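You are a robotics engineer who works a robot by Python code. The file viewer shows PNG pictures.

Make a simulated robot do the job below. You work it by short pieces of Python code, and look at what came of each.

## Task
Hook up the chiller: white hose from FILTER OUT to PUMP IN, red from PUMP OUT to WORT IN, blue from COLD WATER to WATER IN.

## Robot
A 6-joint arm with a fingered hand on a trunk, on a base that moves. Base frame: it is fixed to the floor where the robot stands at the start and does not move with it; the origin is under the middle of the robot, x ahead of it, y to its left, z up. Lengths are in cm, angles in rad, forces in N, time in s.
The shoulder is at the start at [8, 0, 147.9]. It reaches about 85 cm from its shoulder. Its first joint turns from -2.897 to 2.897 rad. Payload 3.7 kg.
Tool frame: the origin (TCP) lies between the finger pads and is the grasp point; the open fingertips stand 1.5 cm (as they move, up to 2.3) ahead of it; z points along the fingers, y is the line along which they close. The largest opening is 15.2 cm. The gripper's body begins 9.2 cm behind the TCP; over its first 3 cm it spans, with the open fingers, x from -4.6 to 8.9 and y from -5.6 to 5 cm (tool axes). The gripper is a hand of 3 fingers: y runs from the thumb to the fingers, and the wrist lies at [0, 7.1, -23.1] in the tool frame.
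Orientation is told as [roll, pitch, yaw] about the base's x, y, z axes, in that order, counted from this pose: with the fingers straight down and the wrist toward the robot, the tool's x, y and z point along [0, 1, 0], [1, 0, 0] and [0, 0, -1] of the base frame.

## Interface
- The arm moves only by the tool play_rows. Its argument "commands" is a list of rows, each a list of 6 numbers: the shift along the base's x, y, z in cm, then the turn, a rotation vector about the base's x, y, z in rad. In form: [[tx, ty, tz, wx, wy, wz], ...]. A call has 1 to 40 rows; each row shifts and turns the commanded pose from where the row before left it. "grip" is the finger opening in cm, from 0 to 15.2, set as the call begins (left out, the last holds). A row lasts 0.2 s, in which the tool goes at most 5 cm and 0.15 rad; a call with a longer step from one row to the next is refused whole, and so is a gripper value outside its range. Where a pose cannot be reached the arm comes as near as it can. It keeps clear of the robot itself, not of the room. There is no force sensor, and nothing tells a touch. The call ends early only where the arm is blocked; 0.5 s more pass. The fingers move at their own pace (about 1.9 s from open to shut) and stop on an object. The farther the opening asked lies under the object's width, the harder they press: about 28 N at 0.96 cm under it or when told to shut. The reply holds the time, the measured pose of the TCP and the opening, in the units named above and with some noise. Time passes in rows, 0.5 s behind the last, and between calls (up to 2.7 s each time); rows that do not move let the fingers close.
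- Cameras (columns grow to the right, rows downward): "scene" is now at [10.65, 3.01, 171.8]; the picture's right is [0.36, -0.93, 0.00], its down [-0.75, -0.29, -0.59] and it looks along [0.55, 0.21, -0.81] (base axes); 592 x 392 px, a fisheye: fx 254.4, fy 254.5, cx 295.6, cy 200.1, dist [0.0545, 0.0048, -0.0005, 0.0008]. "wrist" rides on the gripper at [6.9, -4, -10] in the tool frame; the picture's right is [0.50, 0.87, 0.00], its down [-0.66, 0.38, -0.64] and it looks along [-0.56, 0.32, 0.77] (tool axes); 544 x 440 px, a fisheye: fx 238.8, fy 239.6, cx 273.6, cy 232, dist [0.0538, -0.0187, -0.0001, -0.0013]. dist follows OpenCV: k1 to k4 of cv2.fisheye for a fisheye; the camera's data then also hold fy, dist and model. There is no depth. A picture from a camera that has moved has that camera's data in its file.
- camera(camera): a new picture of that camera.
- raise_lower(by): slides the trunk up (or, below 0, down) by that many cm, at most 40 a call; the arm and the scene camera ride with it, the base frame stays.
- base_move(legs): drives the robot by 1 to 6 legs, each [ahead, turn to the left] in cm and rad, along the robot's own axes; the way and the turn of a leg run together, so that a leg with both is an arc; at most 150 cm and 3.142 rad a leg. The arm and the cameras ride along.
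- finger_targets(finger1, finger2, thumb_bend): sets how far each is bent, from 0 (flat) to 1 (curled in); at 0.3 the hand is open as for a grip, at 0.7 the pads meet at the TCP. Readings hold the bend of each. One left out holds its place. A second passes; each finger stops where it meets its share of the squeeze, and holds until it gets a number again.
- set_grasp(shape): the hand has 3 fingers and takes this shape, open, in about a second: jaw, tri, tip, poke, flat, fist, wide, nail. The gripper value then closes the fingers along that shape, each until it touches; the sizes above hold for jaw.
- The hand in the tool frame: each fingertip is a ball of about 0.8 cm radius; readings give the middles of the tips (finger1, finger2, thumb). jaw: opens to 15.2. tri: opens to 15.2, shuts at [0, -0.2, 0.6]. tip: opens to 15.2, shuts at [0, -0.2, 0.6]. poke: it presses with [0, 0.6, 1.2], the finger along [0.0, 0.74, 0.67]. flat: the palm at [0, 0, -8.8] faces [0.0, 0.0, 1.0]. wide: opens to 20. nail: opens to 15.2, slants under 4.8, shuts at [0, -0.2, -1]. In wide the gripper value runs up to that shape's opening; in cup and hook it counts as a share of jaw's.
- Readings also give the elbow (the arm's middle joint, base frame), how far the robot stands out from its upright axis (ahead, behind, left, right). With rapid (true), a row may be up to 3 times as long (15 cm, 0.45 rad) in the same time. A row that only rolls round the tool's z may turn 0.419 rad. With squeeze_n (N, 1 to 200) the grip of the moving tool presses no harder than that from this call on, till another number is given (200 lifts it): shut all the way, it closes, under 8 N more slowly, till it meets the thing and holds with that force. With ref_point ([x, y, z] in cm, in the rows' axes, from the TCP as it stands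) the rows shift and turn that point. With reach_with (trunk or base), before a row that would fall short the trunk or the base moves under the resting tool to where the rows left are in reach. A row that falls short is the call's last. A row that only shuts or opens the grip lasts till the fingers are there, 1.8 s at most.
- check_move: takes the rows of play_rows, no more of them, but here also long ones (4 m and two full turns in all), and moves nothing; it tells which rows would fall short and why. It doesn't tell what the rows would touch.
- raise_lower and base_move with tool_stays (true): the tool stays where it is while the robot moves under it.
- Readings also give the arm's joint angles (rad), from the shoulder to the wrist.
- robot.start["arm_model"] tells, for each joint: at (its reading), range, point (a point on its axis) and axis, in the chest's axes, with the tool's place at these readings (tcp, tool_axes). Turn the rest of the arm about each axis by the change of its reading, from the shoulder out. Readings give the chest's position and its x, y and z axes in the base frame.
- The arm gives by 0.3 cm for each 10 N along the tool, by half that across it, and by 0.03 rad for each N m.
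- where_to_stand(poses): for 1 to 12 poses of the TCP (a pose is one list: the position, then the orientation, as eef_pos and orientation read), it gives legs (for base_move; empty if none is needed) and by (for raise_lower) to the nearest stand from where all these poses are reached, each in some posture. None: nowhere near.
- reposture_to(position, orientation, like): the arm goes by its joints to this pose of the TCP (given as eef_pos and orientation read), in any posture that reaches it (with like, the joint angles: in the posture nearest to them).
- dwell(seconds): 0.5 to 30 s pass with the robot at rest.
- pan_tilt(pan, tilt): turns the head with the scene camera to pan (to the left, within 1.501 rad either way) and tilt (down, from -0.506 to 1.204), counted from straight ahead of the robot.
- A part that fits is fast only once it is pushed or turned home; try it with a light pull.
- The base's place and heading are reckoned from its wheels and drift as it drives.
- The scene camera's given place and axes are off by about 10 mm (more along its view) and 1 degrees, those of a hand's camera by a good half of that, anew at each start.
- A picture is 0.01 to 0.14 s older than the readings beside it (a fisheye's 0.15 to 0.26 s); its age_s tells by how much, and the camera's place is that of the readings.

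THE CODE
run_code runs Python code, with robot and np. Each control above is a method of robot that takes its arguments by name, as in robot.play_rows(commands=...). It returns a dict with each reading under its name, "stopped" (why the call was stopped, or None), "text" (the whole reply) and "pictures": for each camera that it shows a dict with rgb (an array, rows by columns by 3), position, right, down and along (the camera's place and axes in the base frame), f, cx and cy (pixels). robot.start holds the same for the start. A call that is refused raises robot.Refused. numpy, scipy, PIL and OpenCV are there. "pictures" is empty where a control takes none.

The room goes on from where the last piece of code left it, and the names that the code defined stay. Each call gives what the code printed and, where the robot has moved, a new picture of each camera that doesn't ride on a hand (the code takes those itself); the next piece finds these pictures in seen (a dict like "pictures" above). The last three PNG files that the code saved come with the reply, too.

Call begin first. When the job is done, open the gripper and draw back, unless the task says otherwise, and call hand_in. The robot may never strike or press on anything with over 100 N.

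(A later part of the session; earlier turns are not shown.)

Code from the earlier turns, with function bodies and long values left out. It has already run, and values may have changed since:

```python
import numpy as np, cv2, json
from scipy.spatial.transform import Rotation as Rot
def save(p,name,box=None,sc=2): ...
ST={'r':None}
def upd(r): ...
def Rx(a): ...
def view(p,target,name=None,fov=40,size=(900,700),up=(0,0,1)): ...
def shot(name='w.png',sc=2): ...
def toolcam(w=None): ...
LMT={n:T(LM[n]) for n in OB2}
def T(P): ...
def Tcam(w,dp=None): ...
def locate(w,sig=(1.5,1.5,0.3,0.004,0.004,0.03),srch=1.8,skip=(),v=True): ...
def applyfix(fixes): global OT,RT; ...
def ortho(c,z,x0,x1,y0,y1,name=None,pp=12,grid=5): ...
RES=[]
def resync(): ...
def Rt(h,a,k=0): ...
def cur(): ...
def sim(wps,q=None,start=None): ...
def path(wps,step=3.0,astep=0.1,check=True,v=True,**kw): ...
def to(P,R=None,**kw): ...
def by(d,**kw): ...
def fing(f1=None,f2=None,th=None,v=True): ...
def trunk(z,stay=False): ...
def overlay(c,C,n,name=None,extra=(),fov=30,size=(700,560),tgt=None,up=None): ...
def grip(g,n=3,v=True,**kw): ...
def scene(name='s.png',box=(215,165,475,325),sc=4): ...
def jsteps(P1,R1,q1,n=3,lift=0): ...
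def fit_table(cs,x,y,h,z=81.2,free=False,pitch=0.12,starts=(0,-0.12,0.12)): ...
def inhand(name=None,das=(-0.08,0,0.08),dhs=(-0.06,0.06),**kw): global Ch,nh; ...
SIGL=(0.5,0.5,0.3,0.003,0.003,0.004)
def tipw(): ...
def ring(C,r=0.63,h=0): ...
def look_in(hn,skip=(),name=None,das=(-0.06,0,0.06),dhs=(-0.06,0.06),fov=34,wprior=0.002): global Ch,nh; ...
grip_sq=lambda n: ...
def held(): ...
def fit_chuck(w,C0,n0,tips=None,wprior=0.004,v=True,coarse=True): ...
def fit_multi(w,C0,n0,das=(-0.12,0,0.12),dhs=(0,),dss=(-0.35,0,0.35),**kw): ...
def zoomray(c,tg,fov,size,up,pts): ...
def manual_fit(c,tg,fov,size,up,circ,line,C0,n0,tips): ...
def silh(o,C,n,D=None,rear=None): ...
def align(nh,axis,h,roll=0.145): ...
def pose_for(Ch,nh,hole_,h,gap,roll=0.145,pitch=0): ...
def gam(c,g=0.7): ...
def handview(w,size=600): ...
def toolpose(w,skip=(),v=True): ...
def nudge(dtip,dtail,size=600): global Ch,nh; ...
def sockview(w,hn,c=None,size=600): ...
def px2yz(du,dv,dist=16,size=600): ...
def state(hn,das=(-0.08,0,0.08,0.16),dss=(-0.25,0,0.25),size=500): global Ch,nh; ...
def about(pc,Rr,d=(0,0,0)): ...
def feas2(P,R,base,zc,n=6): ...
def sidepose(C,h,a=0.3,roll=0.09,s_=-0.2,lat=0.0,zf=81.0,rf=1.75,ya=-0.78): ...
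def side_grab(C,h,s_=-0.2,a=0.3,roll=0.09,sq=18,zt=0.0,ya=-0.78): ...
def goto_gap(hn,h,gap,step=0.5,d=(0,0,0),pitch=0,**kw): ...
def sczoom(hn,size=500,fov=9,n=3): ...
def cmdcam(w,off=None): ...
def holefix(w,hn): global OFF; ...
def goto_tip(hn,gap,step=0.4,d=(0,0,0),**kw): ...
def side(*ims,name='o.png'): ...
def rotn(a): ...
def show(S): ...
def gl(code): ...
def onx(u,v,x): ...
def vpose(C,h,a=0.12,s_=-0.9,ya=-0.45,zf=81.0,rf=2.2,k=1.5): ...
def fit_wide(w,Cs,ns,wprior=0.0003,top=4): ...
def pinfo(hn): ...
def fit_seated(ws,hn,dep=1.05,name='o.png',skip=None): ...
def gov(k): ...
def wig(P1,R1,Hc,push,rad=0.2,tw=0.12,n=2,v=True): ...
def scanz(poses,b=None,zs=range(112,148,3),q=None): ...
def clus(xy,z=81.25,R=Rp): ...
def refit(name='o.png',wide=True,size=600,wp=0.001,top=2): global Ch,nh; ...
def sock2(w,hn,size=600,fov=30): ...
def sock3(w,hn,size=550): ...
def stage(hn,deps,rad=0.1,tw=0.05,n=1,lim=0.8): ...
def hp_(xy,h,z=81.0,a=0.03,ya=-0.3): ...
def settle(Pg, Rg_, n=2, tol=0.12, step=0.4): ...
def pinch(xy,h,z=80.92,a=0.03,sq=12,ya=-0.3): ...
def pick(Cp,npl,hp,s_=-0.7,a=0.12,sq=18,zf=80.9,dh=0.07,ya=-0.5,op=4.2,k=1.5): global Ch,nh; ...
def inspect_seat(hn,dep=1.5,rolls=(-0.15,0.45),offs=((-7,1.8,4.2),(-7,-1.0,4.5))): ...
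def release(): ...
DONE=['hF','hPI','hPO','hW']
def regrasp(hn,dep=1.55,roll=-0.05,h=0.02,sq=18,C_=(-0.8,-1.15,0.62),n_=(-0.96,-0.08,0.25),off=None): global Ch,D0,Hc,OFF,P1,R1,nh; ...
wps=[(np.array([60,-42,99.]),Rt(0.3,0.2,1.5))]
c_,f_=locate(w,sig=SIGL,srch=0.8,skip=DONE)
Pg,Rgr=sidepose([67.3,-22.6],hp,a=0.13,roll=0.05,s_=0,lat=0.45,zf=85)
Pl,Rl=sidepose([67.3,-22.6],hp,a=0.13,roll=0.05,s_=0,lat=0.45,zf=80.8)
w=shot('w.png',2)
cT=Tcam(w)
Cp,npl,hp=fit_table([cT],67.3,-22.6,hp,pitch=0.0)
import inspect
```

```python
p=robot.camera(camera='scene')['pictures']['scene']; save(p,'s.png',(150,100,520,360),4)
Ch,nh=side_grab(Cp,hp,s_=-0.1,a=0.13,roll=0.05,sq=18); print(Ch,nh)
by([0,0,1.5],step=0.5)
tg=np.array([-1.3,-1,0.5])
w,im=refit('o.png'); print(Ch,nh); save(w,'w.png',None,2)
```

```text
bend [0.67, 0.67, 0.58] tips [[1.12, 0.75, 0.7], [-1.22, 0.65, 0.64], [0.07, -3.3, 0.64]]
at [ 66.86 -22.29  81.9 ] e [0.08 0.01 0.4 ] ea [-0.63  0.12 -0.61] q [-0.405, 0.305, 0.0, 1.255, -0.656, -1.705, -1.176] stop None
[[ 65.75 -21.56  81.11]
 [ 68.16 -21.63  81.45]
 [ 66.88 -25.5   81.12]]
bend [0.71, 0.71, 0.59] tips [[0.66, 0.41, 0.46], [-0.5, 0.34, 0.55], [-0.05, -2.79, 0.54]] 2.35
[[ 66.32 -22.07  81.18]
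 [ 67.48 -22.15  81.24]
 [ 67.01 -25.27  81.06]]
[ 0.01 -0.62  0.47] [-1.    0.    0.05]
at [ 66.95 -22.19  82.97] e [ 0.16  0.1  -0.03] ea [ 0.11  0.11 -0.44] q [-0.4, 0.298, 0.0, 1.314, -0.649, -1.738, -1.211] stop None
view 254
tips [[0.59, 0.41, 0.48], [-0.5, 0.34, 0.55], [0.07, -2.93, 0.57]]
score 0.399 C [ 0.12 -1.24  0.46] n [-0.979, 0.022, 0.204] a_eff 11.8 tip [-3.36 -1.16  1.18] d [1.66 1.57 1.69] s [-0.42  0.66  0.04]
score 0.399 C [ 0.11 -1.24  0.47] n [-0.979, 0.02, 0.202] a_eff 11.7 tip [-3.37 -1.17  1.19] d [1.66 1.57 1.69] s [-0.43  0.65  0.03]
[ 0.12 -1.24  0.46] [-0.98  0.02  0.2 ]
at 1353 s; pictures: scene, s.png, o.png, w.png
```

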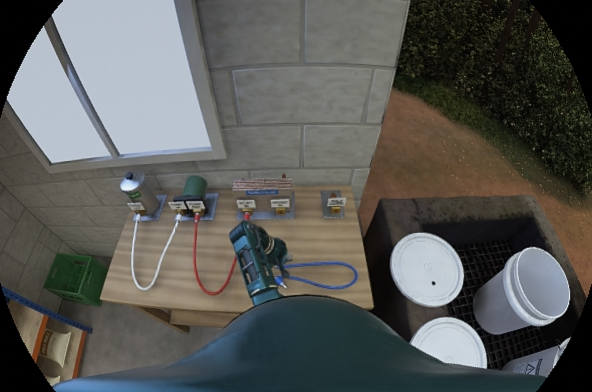

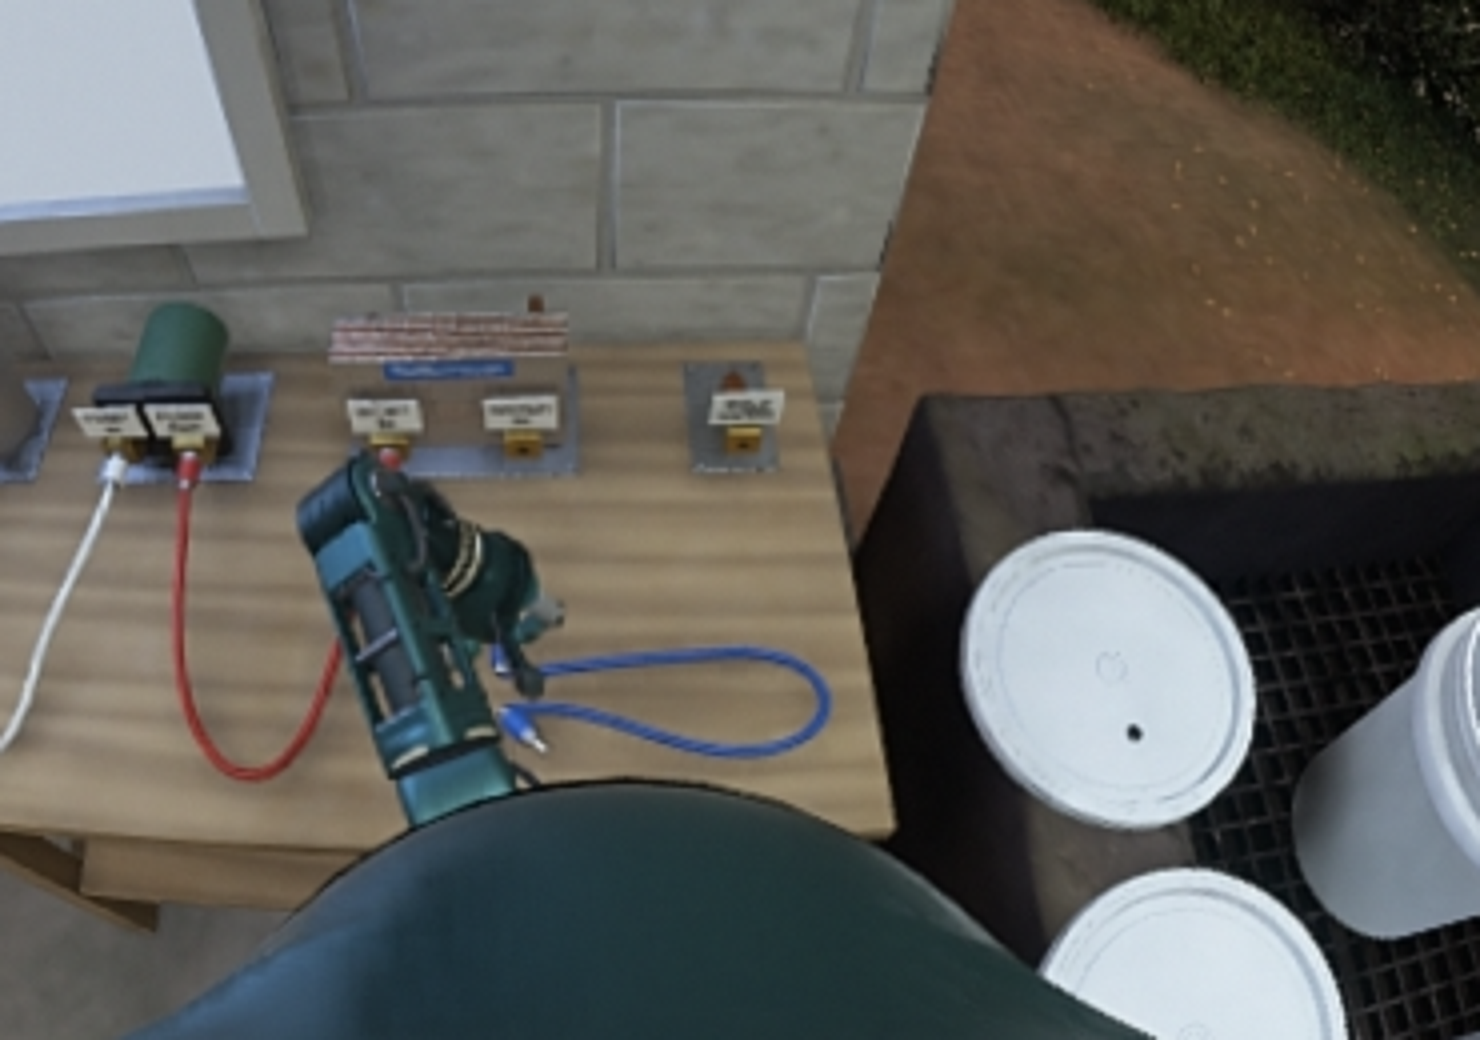

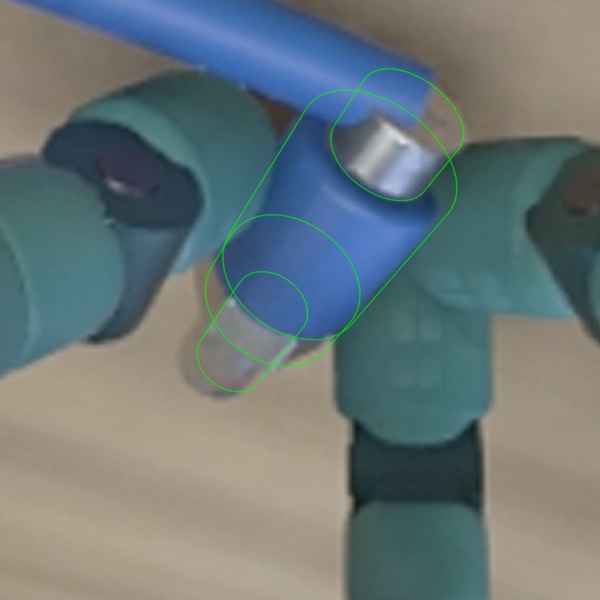

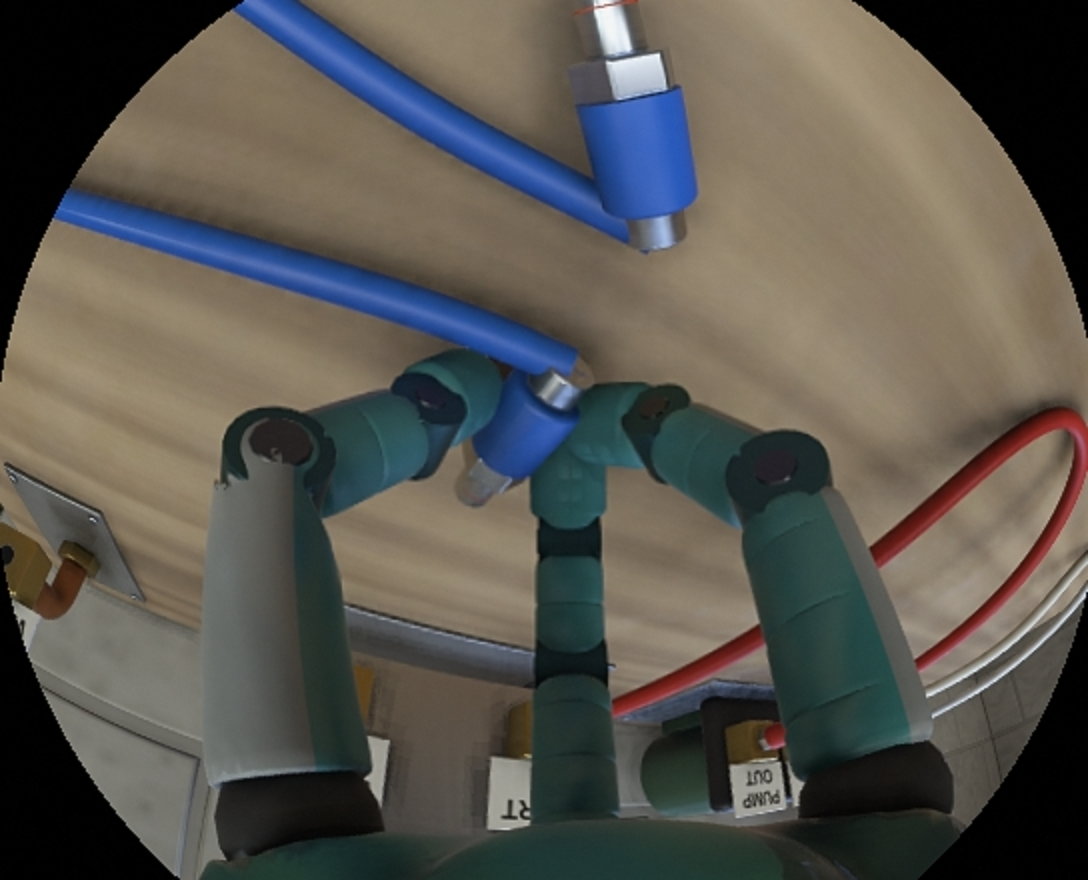

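```python
tc=toolcam(w)
im=view(gam(tc),tg,'o.png',fov=30,size=(900,900),up=-tc['down'])
```

```text
at 1353 s; pictures: o.png
```

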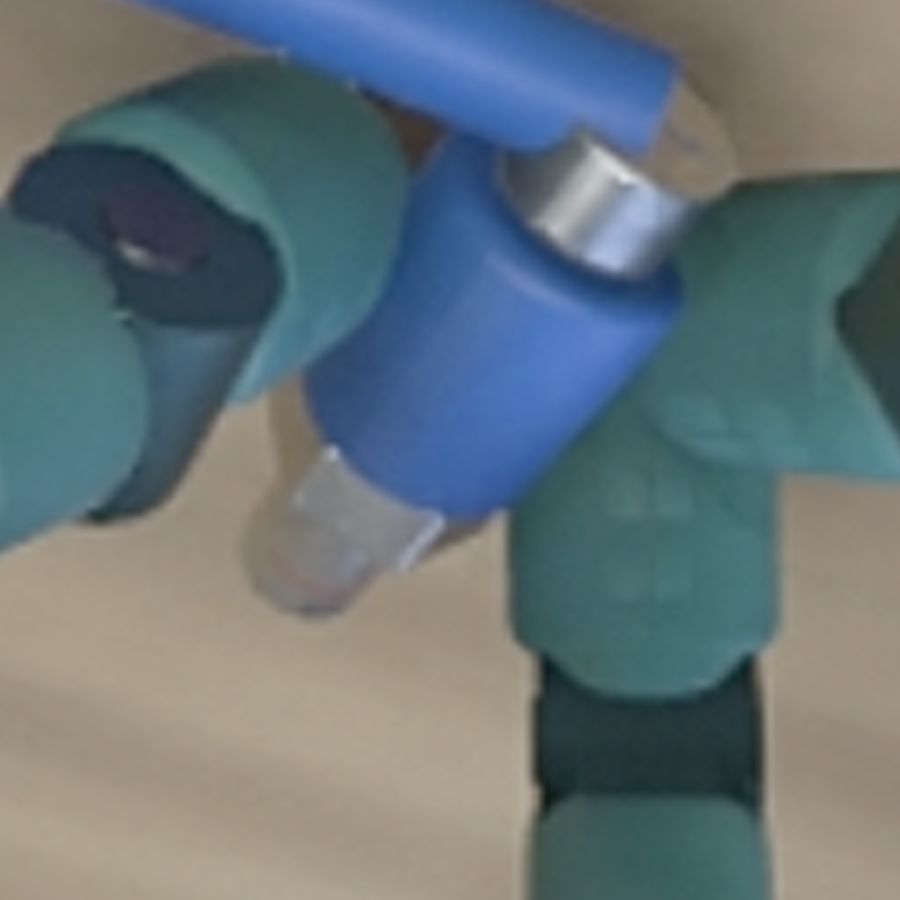

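```python
tips=ST['r']['fingertips']
circ=[(1.24,1.0,[(312,410),(335,445),(385,490),(440,513),(490,516)]),(-1.24,0.635,[(502,185),(525,225),(570,258),(625,277),(655,268)]),(-2.0,0.55,[(582,130),(612,155),(650,184),(690,205)]),(3.5,0.5,[(248,560),(270,600),(310,617),(345,605)])]
line=[(1.0,[(428,165),(443,142),(660,342),(600,407),(530,485)])]
Ch,nh=manual_fit(tc,tg,30,(900,900),-tc['down'],circ,line,np.array([-0.2,-1.3,0.5]),np.array([-1,-0.05,0.05]),tips)
im=overlay(gam(tc),Ch,nh,'o.png',fov=30,size=(900,900),tgt=tg)
```

```text
rms 1.0555032136056368 C [-0.04 -1.26  0.56] n [-0.99 -0.03  0.12] tip [-3.57 -1.38  1.  ] d [np.float64(1.64), np.float64(1.61), np.float64(1.68)] [-0.69  0.4  -0.05]
[-0.42 -1.57 -1.94 -1.5   0.1   0.97  0.78 -0.47  0.02  0.51  0.8  -1.11 -0.03  2.79  0.65  1.11  0.78  0.39  1.43  1.51  0.65  0.46  0.5   0.58  0.22  0.8 ]
at 1353 s; pictures: o.png
```

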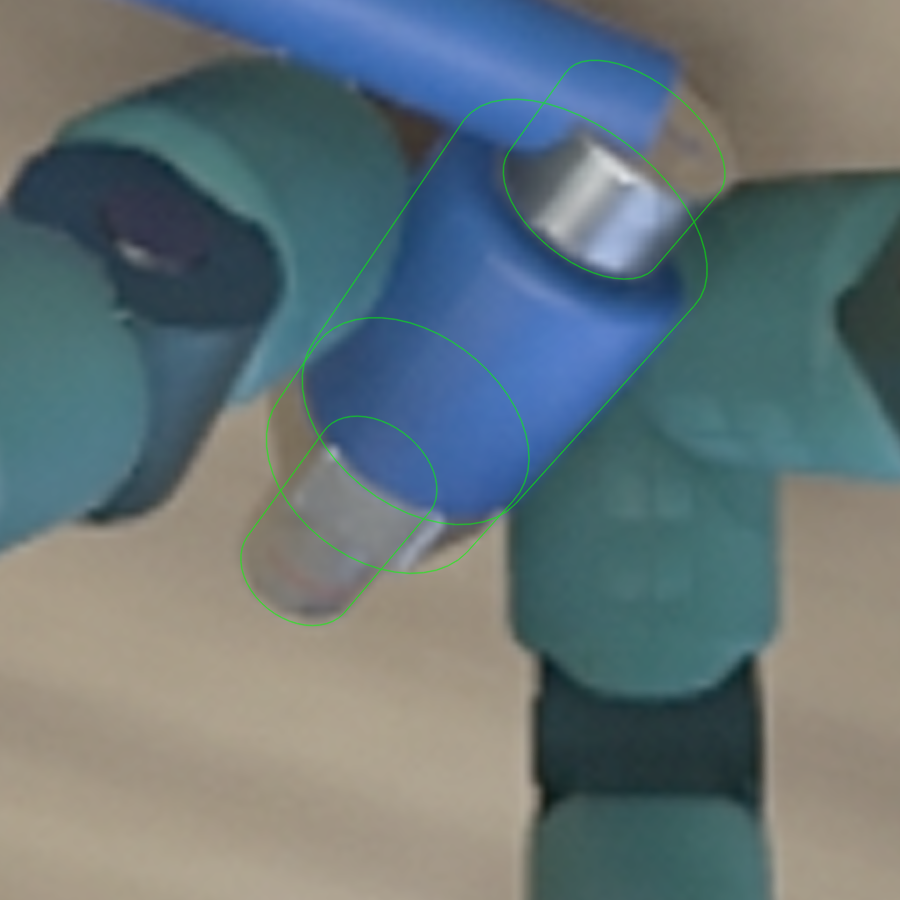

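```python
ROLL=-0.4
poses=[pose_for(Ch,nh,LMT['hC'],0.013,g,roll=ROLL) for g in (2.5,-2.3)]
print(poses[0][0],poses[0][1].round(2))
p,R=cur()
scanz([(p,R),(np.array([74,-25,83.5]),R),(np.array([78,-33,84.5]),R)]+poses)
path([(np.array([70,-22.5,83.3]),R),(np.array([74,-24.5,83.5]),R)],step=1.0)
print(held())
s=scene('s.png',(200,180,420,330),5)
```

```text
[ 80.35 -45.09  85.51] [[-0.99 -0.05  0.13]
 [-0.09  0.92 -0.38]
 [-0.1  -0.39 -0.92]]
112   --   |   --   |   --   | q4 1.41 q6 -1.76 q7 -2.1 | q4 1.08 q6 -1.68 q7 -1.9
115   --   |   --   |   --   | q4 1.38 q6 -1.73 q7 -2.0 | q4 1.04 q6 -1.64 q7 -1.9
118   --   |   --   |   --   | q4 1.33 q6 -1.69 q7 -1.9 | q4 0.98 q6 -1.60 q7 -1.8
121   --   |   --   | q4 1.46 q6 -1.96 q7 -1.8 | q4 1.27 q6 -1.65 q7 -1.9 | q4 0.90 q6 -1.56 q7 -1.7
124   --   |   --   | q4 1.40 q6 -1.89 q7 -1.7 | q4 1.20 q6 -1.60 q7 -1.8 | q4 0.79 q6 -1.51 q7 -1.6
127   --   | q4 1.46 q6 -1.96 q7 -1.5 | q4 1.34 q6 -1.82 q7 -1.7 | q4 1.11 q6 -1.56 q7 -1.7 | q4 0.64 q6 -1.45 q7 -1.5
130   --   | q4 1.38 q6 -1.88 q7 -1.5 | q4 1.26 q6 -1.75 q7 -1.6 | q4 1.00 q6 -1.50 q7 -1.6 | q4 0.24 q6 -1.33 q7 -1.2
133 q4 1.58 q6 -1.95 q7 -1.4 | q4 1.29 q6 -1.80 q7 -1.4 | q4 1.17 q6 -1.66 q7 -1.5 | q4 0.85 q6 -1.44 q7 -1.5 |   --  
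136 q4 1.48 q6 -1.86 q7 -1.3 | q4 1.18 q6 -1.71 q7 -1.3 | q4 1.05 q6 -1.57 q7 -1.5 | q4 0.64 q6 -1.37 q7 -1.3 |   --  
139 q4 1.37 q6 -1.77 q7 -1.2 | q4 1.05 q6 -1.62 q7 -1.3 | q4 0.90 q6 -1.47 q7 -1.4 |   --   |   --  
142 q4 1.24 q6 -1.68 q7 -1.2 | q4 0.88 q6 -1.50 q7 -1.2 | q4 0.70 q6 -1.34 q7 -1.3 |   --   |   --  
145 q4 1.08 q6 -1.57 q7 -1.1 | q4 0.63 q6 -1.36 q7 -1.1 |   --   |   --   |   --  
at [ 74.21 -24.26  83.47] e [ 0.21  0.24 -0.03] ea [ 0.11  0.23 -0.43] q [-0.3, 0.522, 0.0, 0.963, -0.651, -1.578, -1.215] stop None
True
at 1355 s; pictures: scene, s.png
```

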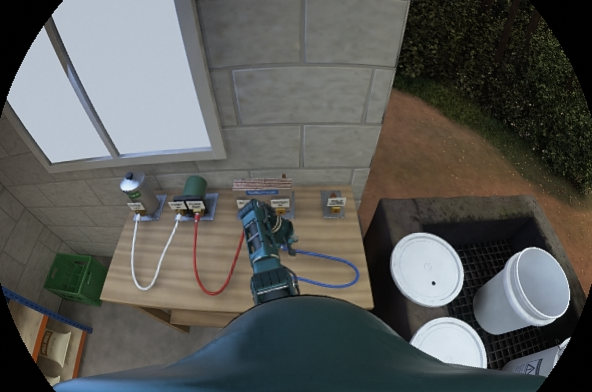

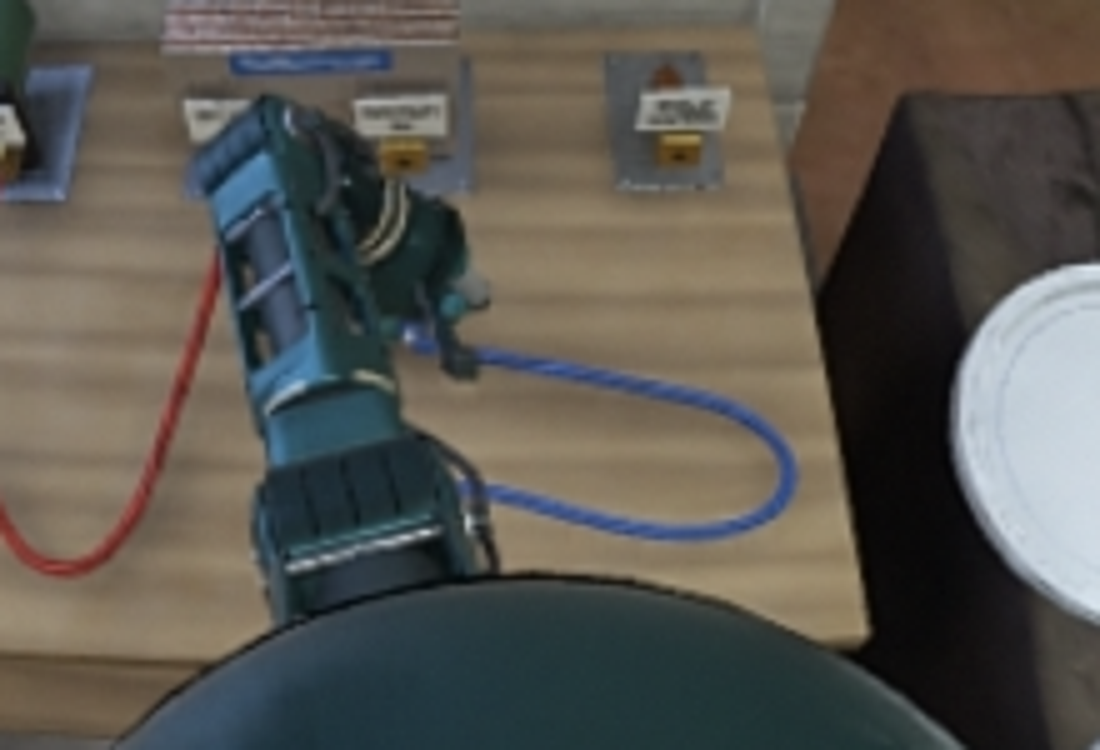

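```python
p,R=cur()
path([(np.array([77.5,-27,84.0]),R)],step=1.0)
trunk(129,True)
R2=Rx(0)@poses[0][1]
Rm=Rot.from_rotvec(0.5*Rot.from_matrix(R2@R.T).as_rotvec()).as_matrix()@R
path([(np.array([79.5,-31,84.5]),R),(np.array([80,-36,85]),Rm)],step=1.0,astep=0.04)
print(held())
s=scene('s.png',(200,180,440,350),5); w=shot('w.png')
```

```text
at [ 77.73 -26.87  83.93] e [ 0.23  0.13 -0.07] ea [ 0.11  0.11 -0.44] q [-0.229, 0.648, 0.0, 0.75, -0.66, -1.464, -1.216] stop None
chest [26.18, -25.76, 129.18] None [ 77.74 -26.88  83.95]
at [ 80.28 -35.82  85.  ] e [0.28 0.18 0.  ] ea [-0.12  0.1  -0.41] q [-0.141, 0.672, 0.0, 1.087, -0.888, -1.674, -1.576] stop None
True
view 255
at 1362 s; pictures: scene, s.png, w.png
```

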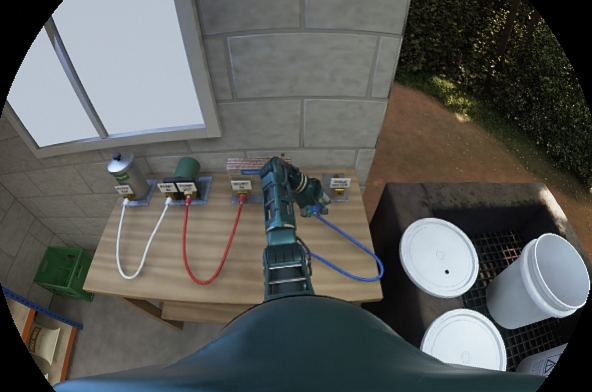

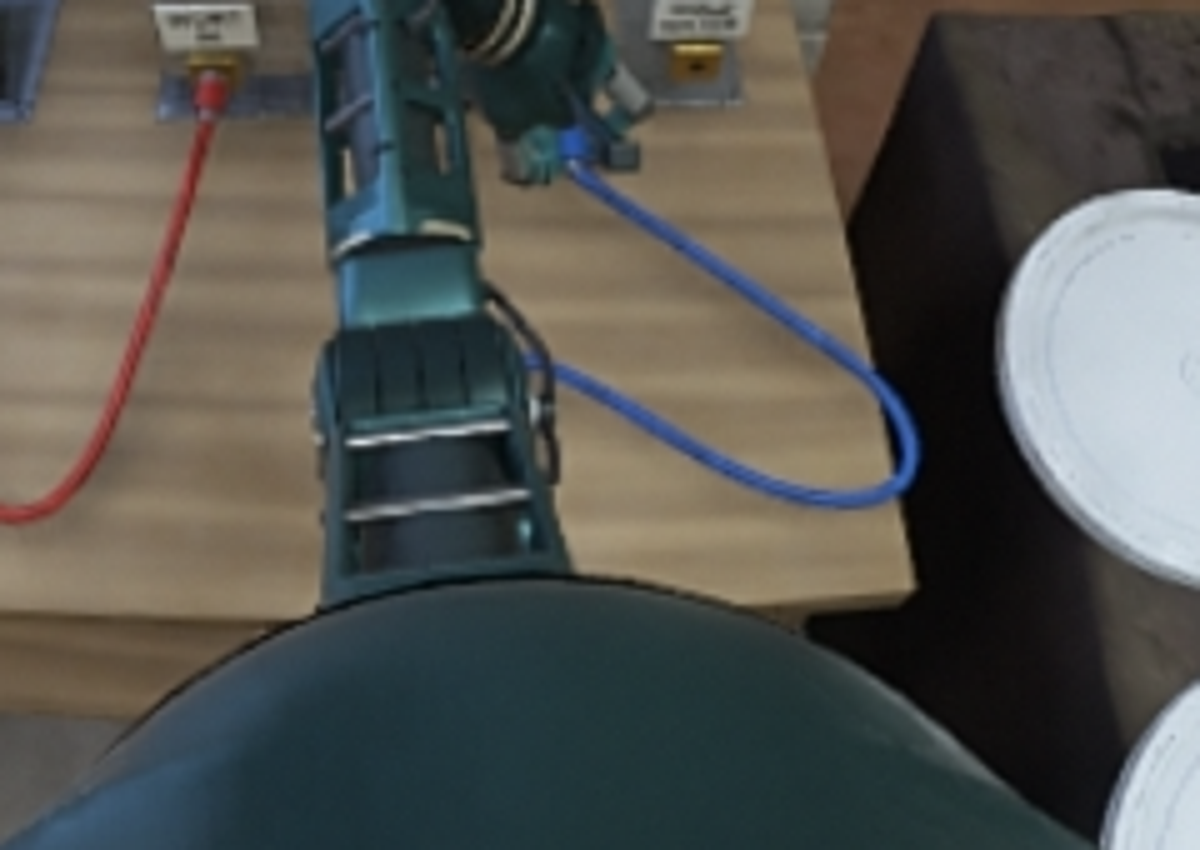

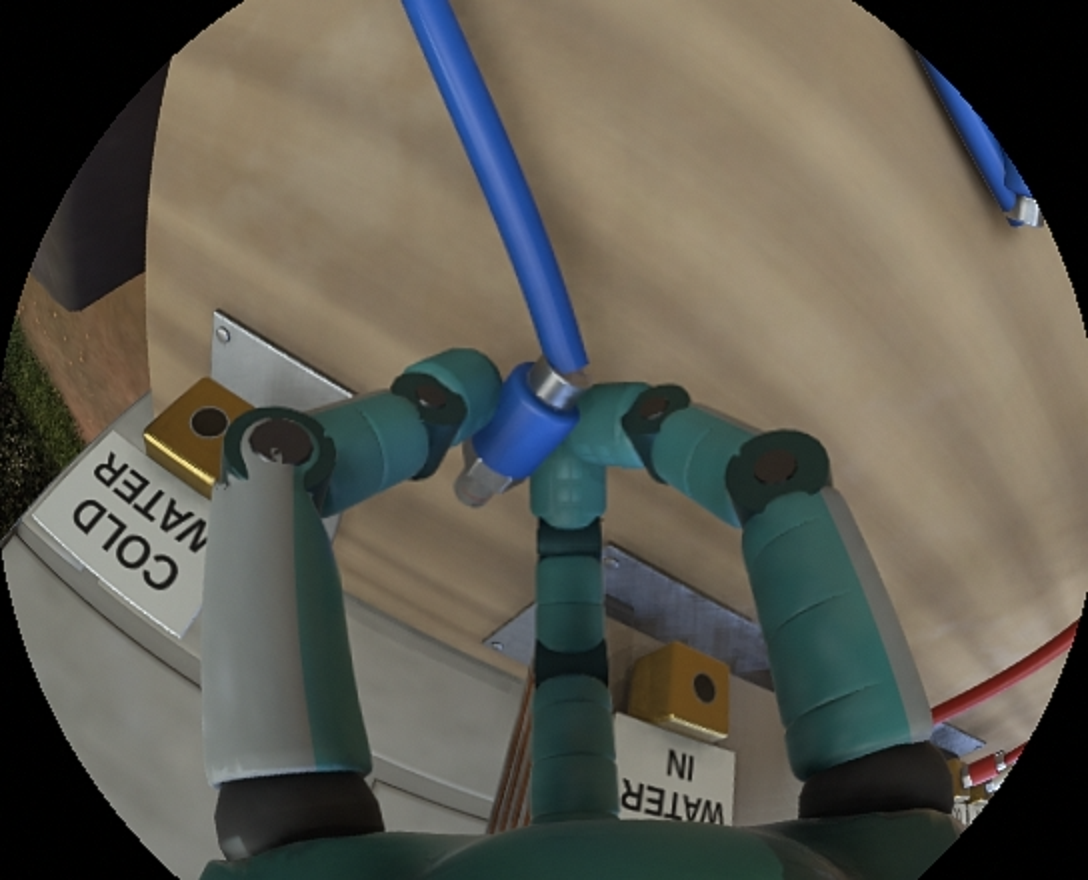

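```python
hn='hC'
P,R=pose_for(Ch,nh,LMT[hn],0.013,2.0,roll=ROLL)
trunk(122,True)
path([(P-[0.28,0.15,0],R)],step=0.6,astep=0.04)
OFF=np.mean(RES[-2:],0)[:3]
w=shot(None); r=upd(robot.dwell(seconds=0.5)); print(r['fingertips'])
holefix(w,hn); pinfo(hn)
tc=toolcam(w)
im1=overlay(gam(tc),Ch,nh,None,fov=30,size=(700,700),tgt=tg)
im2=sock2(w,hn,size=700)
side(im1,im2)
s=scene('s.png',(200,150,440,350),5)
```

```text
chest [26.2, -25.77, 122.15] None [ 80.23 -35.87  84.96]
at [ 80.78 -45.06  85.49] e [ 0.21  0.18 -0.02] ea [ 0.09  0.31 -0.37] q [-0.045, 0.7, 0.0, 1.211, -1.091, -1.627, -1.817] stop None
view 256
[[0.59, 0.41, 0.48], [-0.5, 0.34, 0.55], [0.07, -2.93, 0.57]]
hole dia 1.26 seen at [0.   0.13 0.22]
OFF [ 0.24  0.05 -0.22]
tip-hole [-2.04 -0.13 -0.22] yaw 0.7 pitch 0.0
at 1369 s; pictures: scene, o.png, s.png
```

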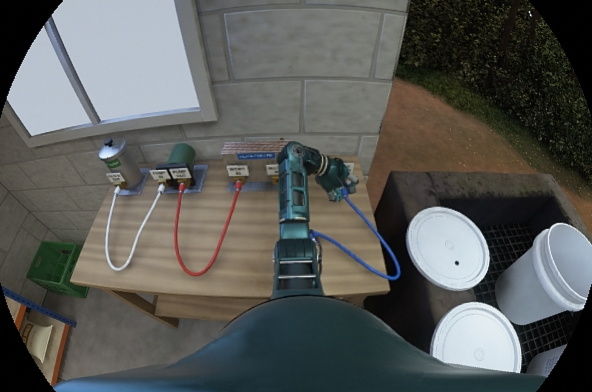

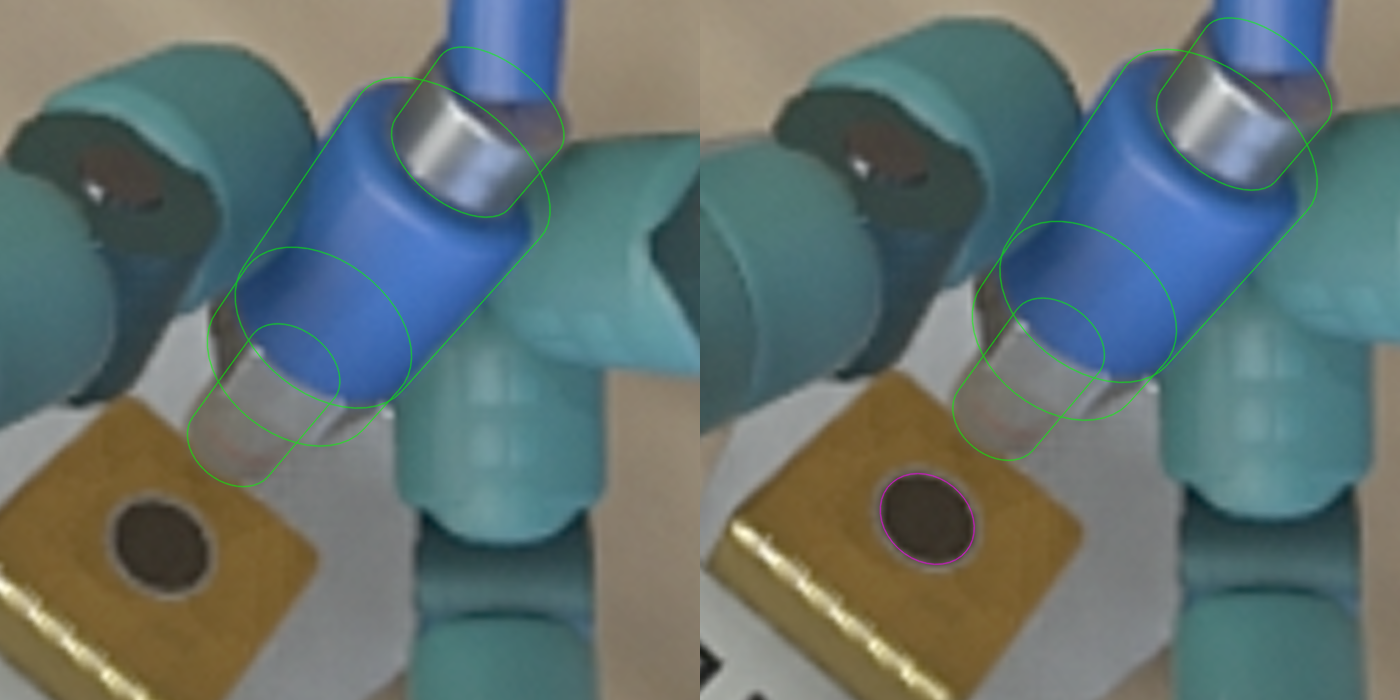

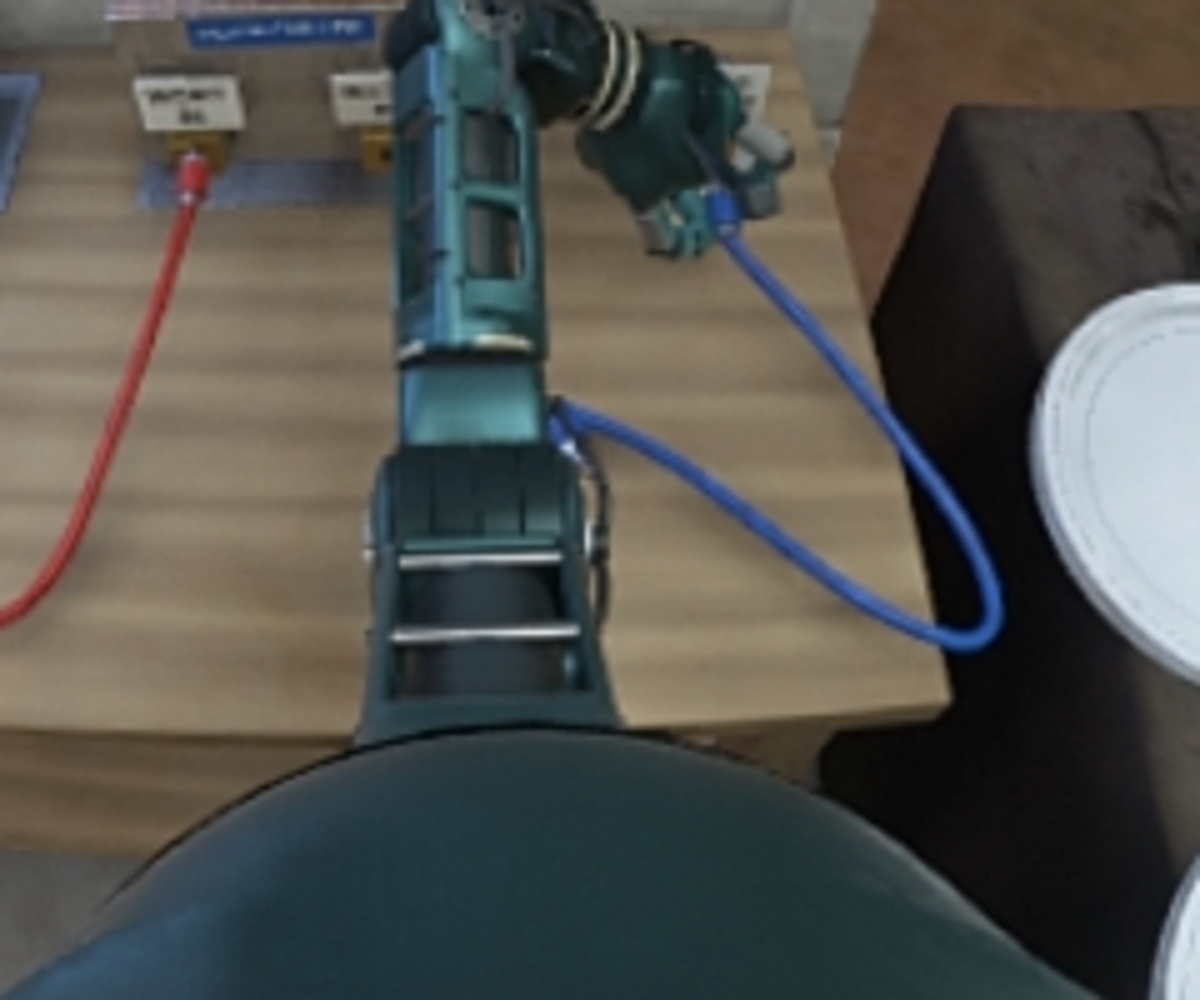

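```python
c_,f_=locate(w,sig=SIGL,srch=0.8,skip=DONE); print('OFF by locate',c_['position']-cur()[1]@toolcam(w)['position']-cur()[0])
goto_gap(hn,0.013,1.1,pitch=0.01)
w=shot(None); holefix(w,hn); pinfo(hn)
c_,f_=locate(w,sig=SIGL,srch=0.8,skip=DONE); print('OFF by locate',c_['position']-cur()[1]@toolcam(w)['position']-cur()[0])
side(sock2(w,hn,size=700),sock3(w,hn,size=700)); save(w,'w.png')
```

```text
locate n 3 rms 0.07 shift [-0.13 -0.15 -0.08] deg [-0.07  0.    0.04]
OFF by locate [ 0.16  0.13 -0.04]
at [ 81.69 -44.96  85.56] e [ 0.18  0.16 -0.14] ea [ 0.05  0.41 -0.45] q [-0.047, 0.728, 0.0, 1.161, -1.091, -1.613, -1.789] stop None
view 257
hole dia 1.23 seen at [0.   0.03 0.1 ]
OFF [ 0.24  0.02 -0.33]
tip-hole [-1.1  -0.04 -0.1 ] yaw 0.7 pitch 0.6
locate n 3 rms 0.04 shift [-0.13 -0.18 -0.04] deg [-0.06 -0.    0.01]
OFF by locate [ 0.12  0.08 -0.12]
at 1370 s; pictures: scene, o.png, w.png
```

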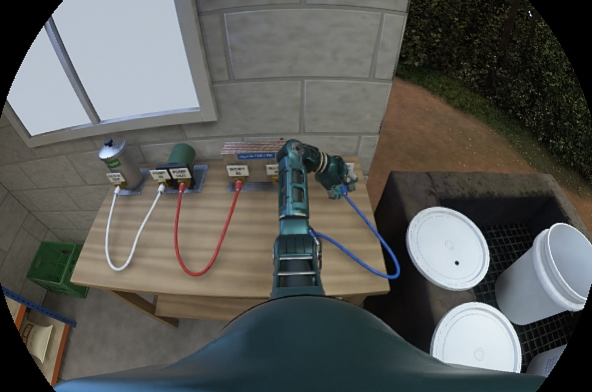

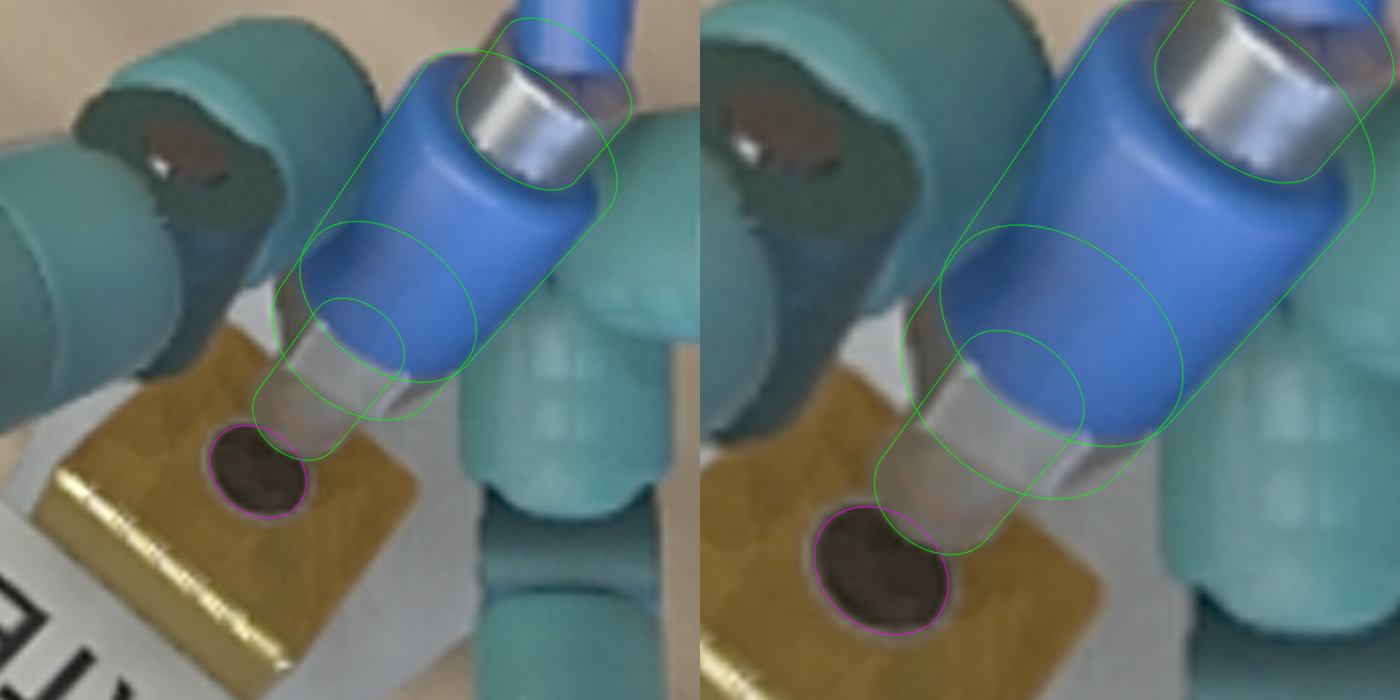

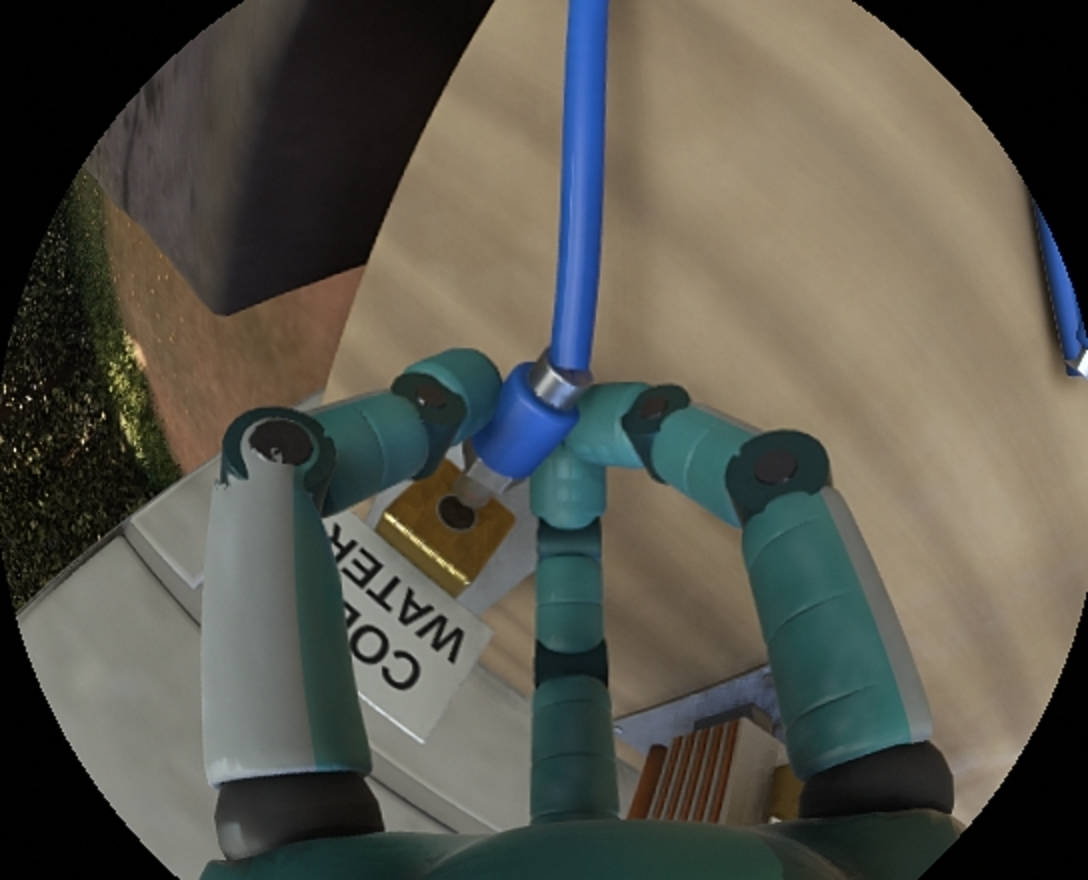

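```python
OFF=np.array([0.2,0.04,-0.27])
goto_tip(hn,0.2)
P1,R1=cur(); Hc=LMT[hn]-OFF; D0=-0.2
w=shot(None); im1=sock3(w,hn,size=600)
wig(P1,R1,Hc,0.45,rad=0.13,tw=0,n=1)
w=shot(None); r=upd(robot.dwell(seconds=0.5)); print(r['fingertips'], T(ST['p'])-cur()[0])
side(im1,sock3(w,hn,size=600))
```

```text
at [ 82.56 -44.87  85.56] e [ 0.1   0.23 -0.18] ea [ 0.05  0.41 -0.45] q [-0.047, 0.759, 0.0, 1.098, -1.089, -1.599, -1.761] stop None
view 258
at [ 82.93 -44.78  85.65] e [ 0.03  0.32 -0.09] ea [ 0.05  0.41 -0.57] q [-0.051, 0.78, 0.0, 1.061, -1.091, -1.593, -1.744] stop None
view 259
[[0.59, 0.41, 0.48], [-0.5, 0.34, 0.55], [0.07, -2.93, 0.57]] [ 0.03  0.32 -0.09]
at 1374 s; pictures: scene, o.png
```

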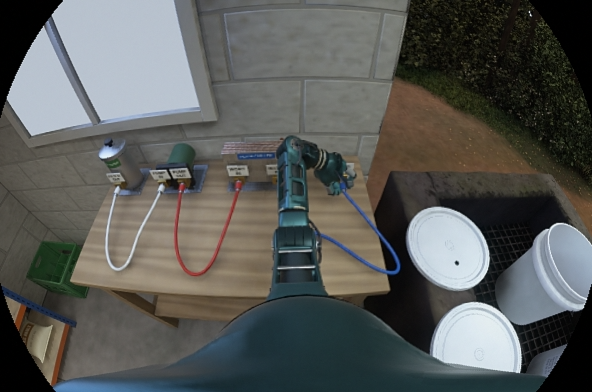

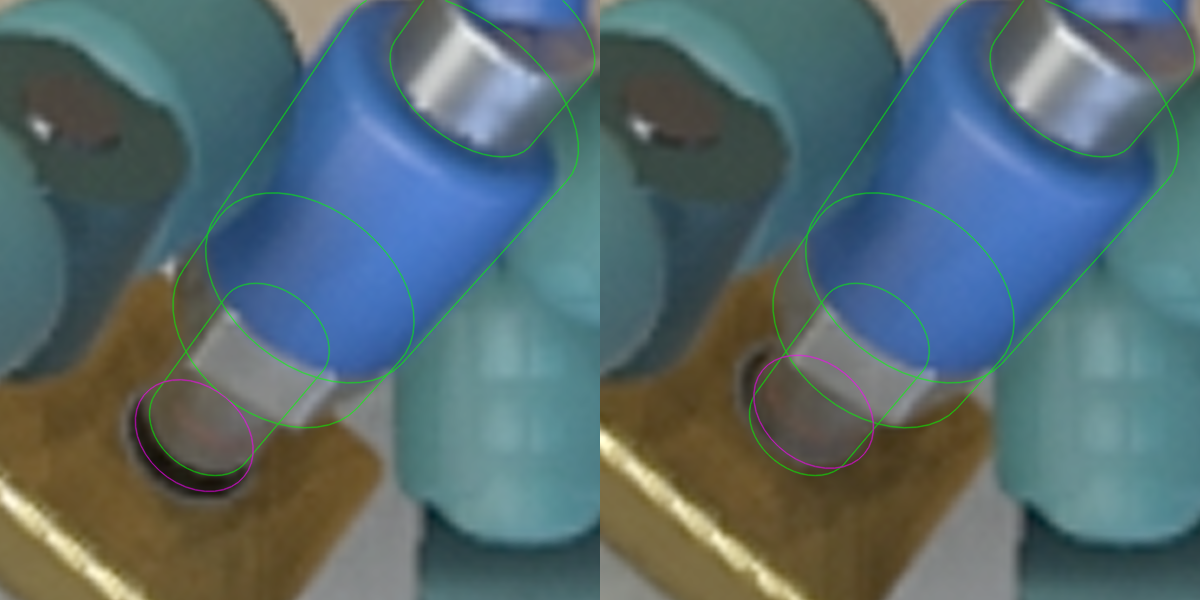

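```python
to(P1+[-0.5,0,0],R1,step=0.4)
w=shot(None); holefix(w,hn); im0=sock3(w,hn,size=520)
OFF=np.array([0.15,0.2,-0.18])
goto_tip(hn,0.2)
P1,R1=cur(); Hc=LMT[hn]-OFF; D0=-0.2
w=shot(None); im1=sock3(w,hn,size=520)
to(P1+[0.3,0,0],R1,step=0.2)
w=shot(None); im2=sock3(w,hn,size=520)
side(im0,im1,im2)
```

```text
at [ 82.17 -44.99  85.59] e [ 0.21  0.11 -0.15] ea [ 0.11  0.41 -0.45] q [-0.049, 0.744, 0.0, 1.133, -1.091, -1.607, -1.777] stop None
view 260
hole dia 1.07 seen at [ 0.   -0.05  0.19]
OFF [ 0.2   0.04 -0.27]
at [ 82.73 -45.1   85.58] e [ 0.22  0.16 -0.07] ea [ 0.06  0.36 -0.43] q [-0.044, 0.764, 0.0, 1.086, -1.089, -1.593, -1.756] stop None
view 261
at [ 82.88 -45.15  85.61] e [ 0.08  0.11 -0.04] ea [ 0.05  0.41 -0.45] q [-0.044, 0.775, 0.0, 1.065, -1.089, -1.588, -1.749] stop None
view 262
at 1378 s; pictures: scene, o.png
```

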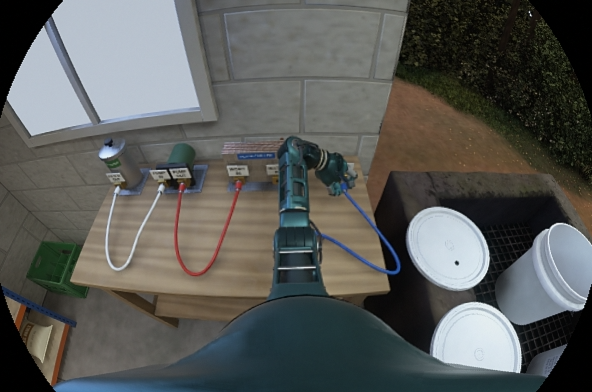

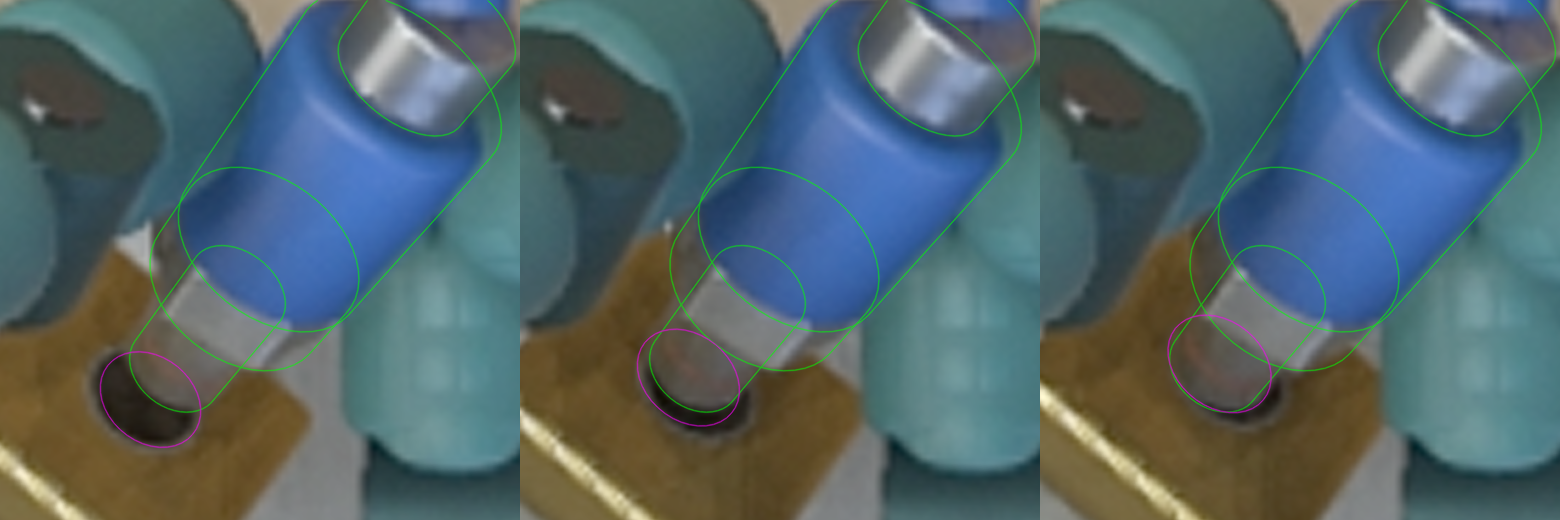

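```python
to(P1+[-0.15,0,0],R1,step=0.3,v=False)
OFF=OFF-np.array([0,0.19,0.07])
goto_tip(hn,0.2)
P1,R1=cur(); Hc=LMT[hn]-OFF; D0=-0.2
w=shot(None); im0=sock3(w,hn,size=520)
to(P1+[0.3,0,0],R1,step=0.2)
w=shot(None); im1=sock3(w,hn,size=520)
wig(P1,R1,Hc,0.55,rad=0.08,tw=0,n=1)
w=shot(None); im2=sock3(w,hn,size=520)
side(im0,im1,im2)
```

```text
at [ 82.69 -44.96  85.48] e [ 0.19  0.11 -0.24] ea [ 0.05  0.41 -0.57] q [-0.047, 0.763, 0.0, 1.091, -1.091, -1.597, -1.756] stop None
view 263
at [ 83.08 -45.01  85.64] e [ 0.28  0.06 -0.08] ea [ 0.05  0.41 -0.45] q [-0.047, 0.777, 0.0, 1.063, -1.089, -1.59, -1.745] stop None
view 264
at [ 83.29 -44.91  85.56] e [ 0.24  0.16 -0.16] ea [ 0.11  0.41 -0.57] q [-0.049, 0.789, 0.0, 1.037, -1.089, -1.587, -1.733] stop None
view 265
at 1384 s; pictures: scene, o.png
```

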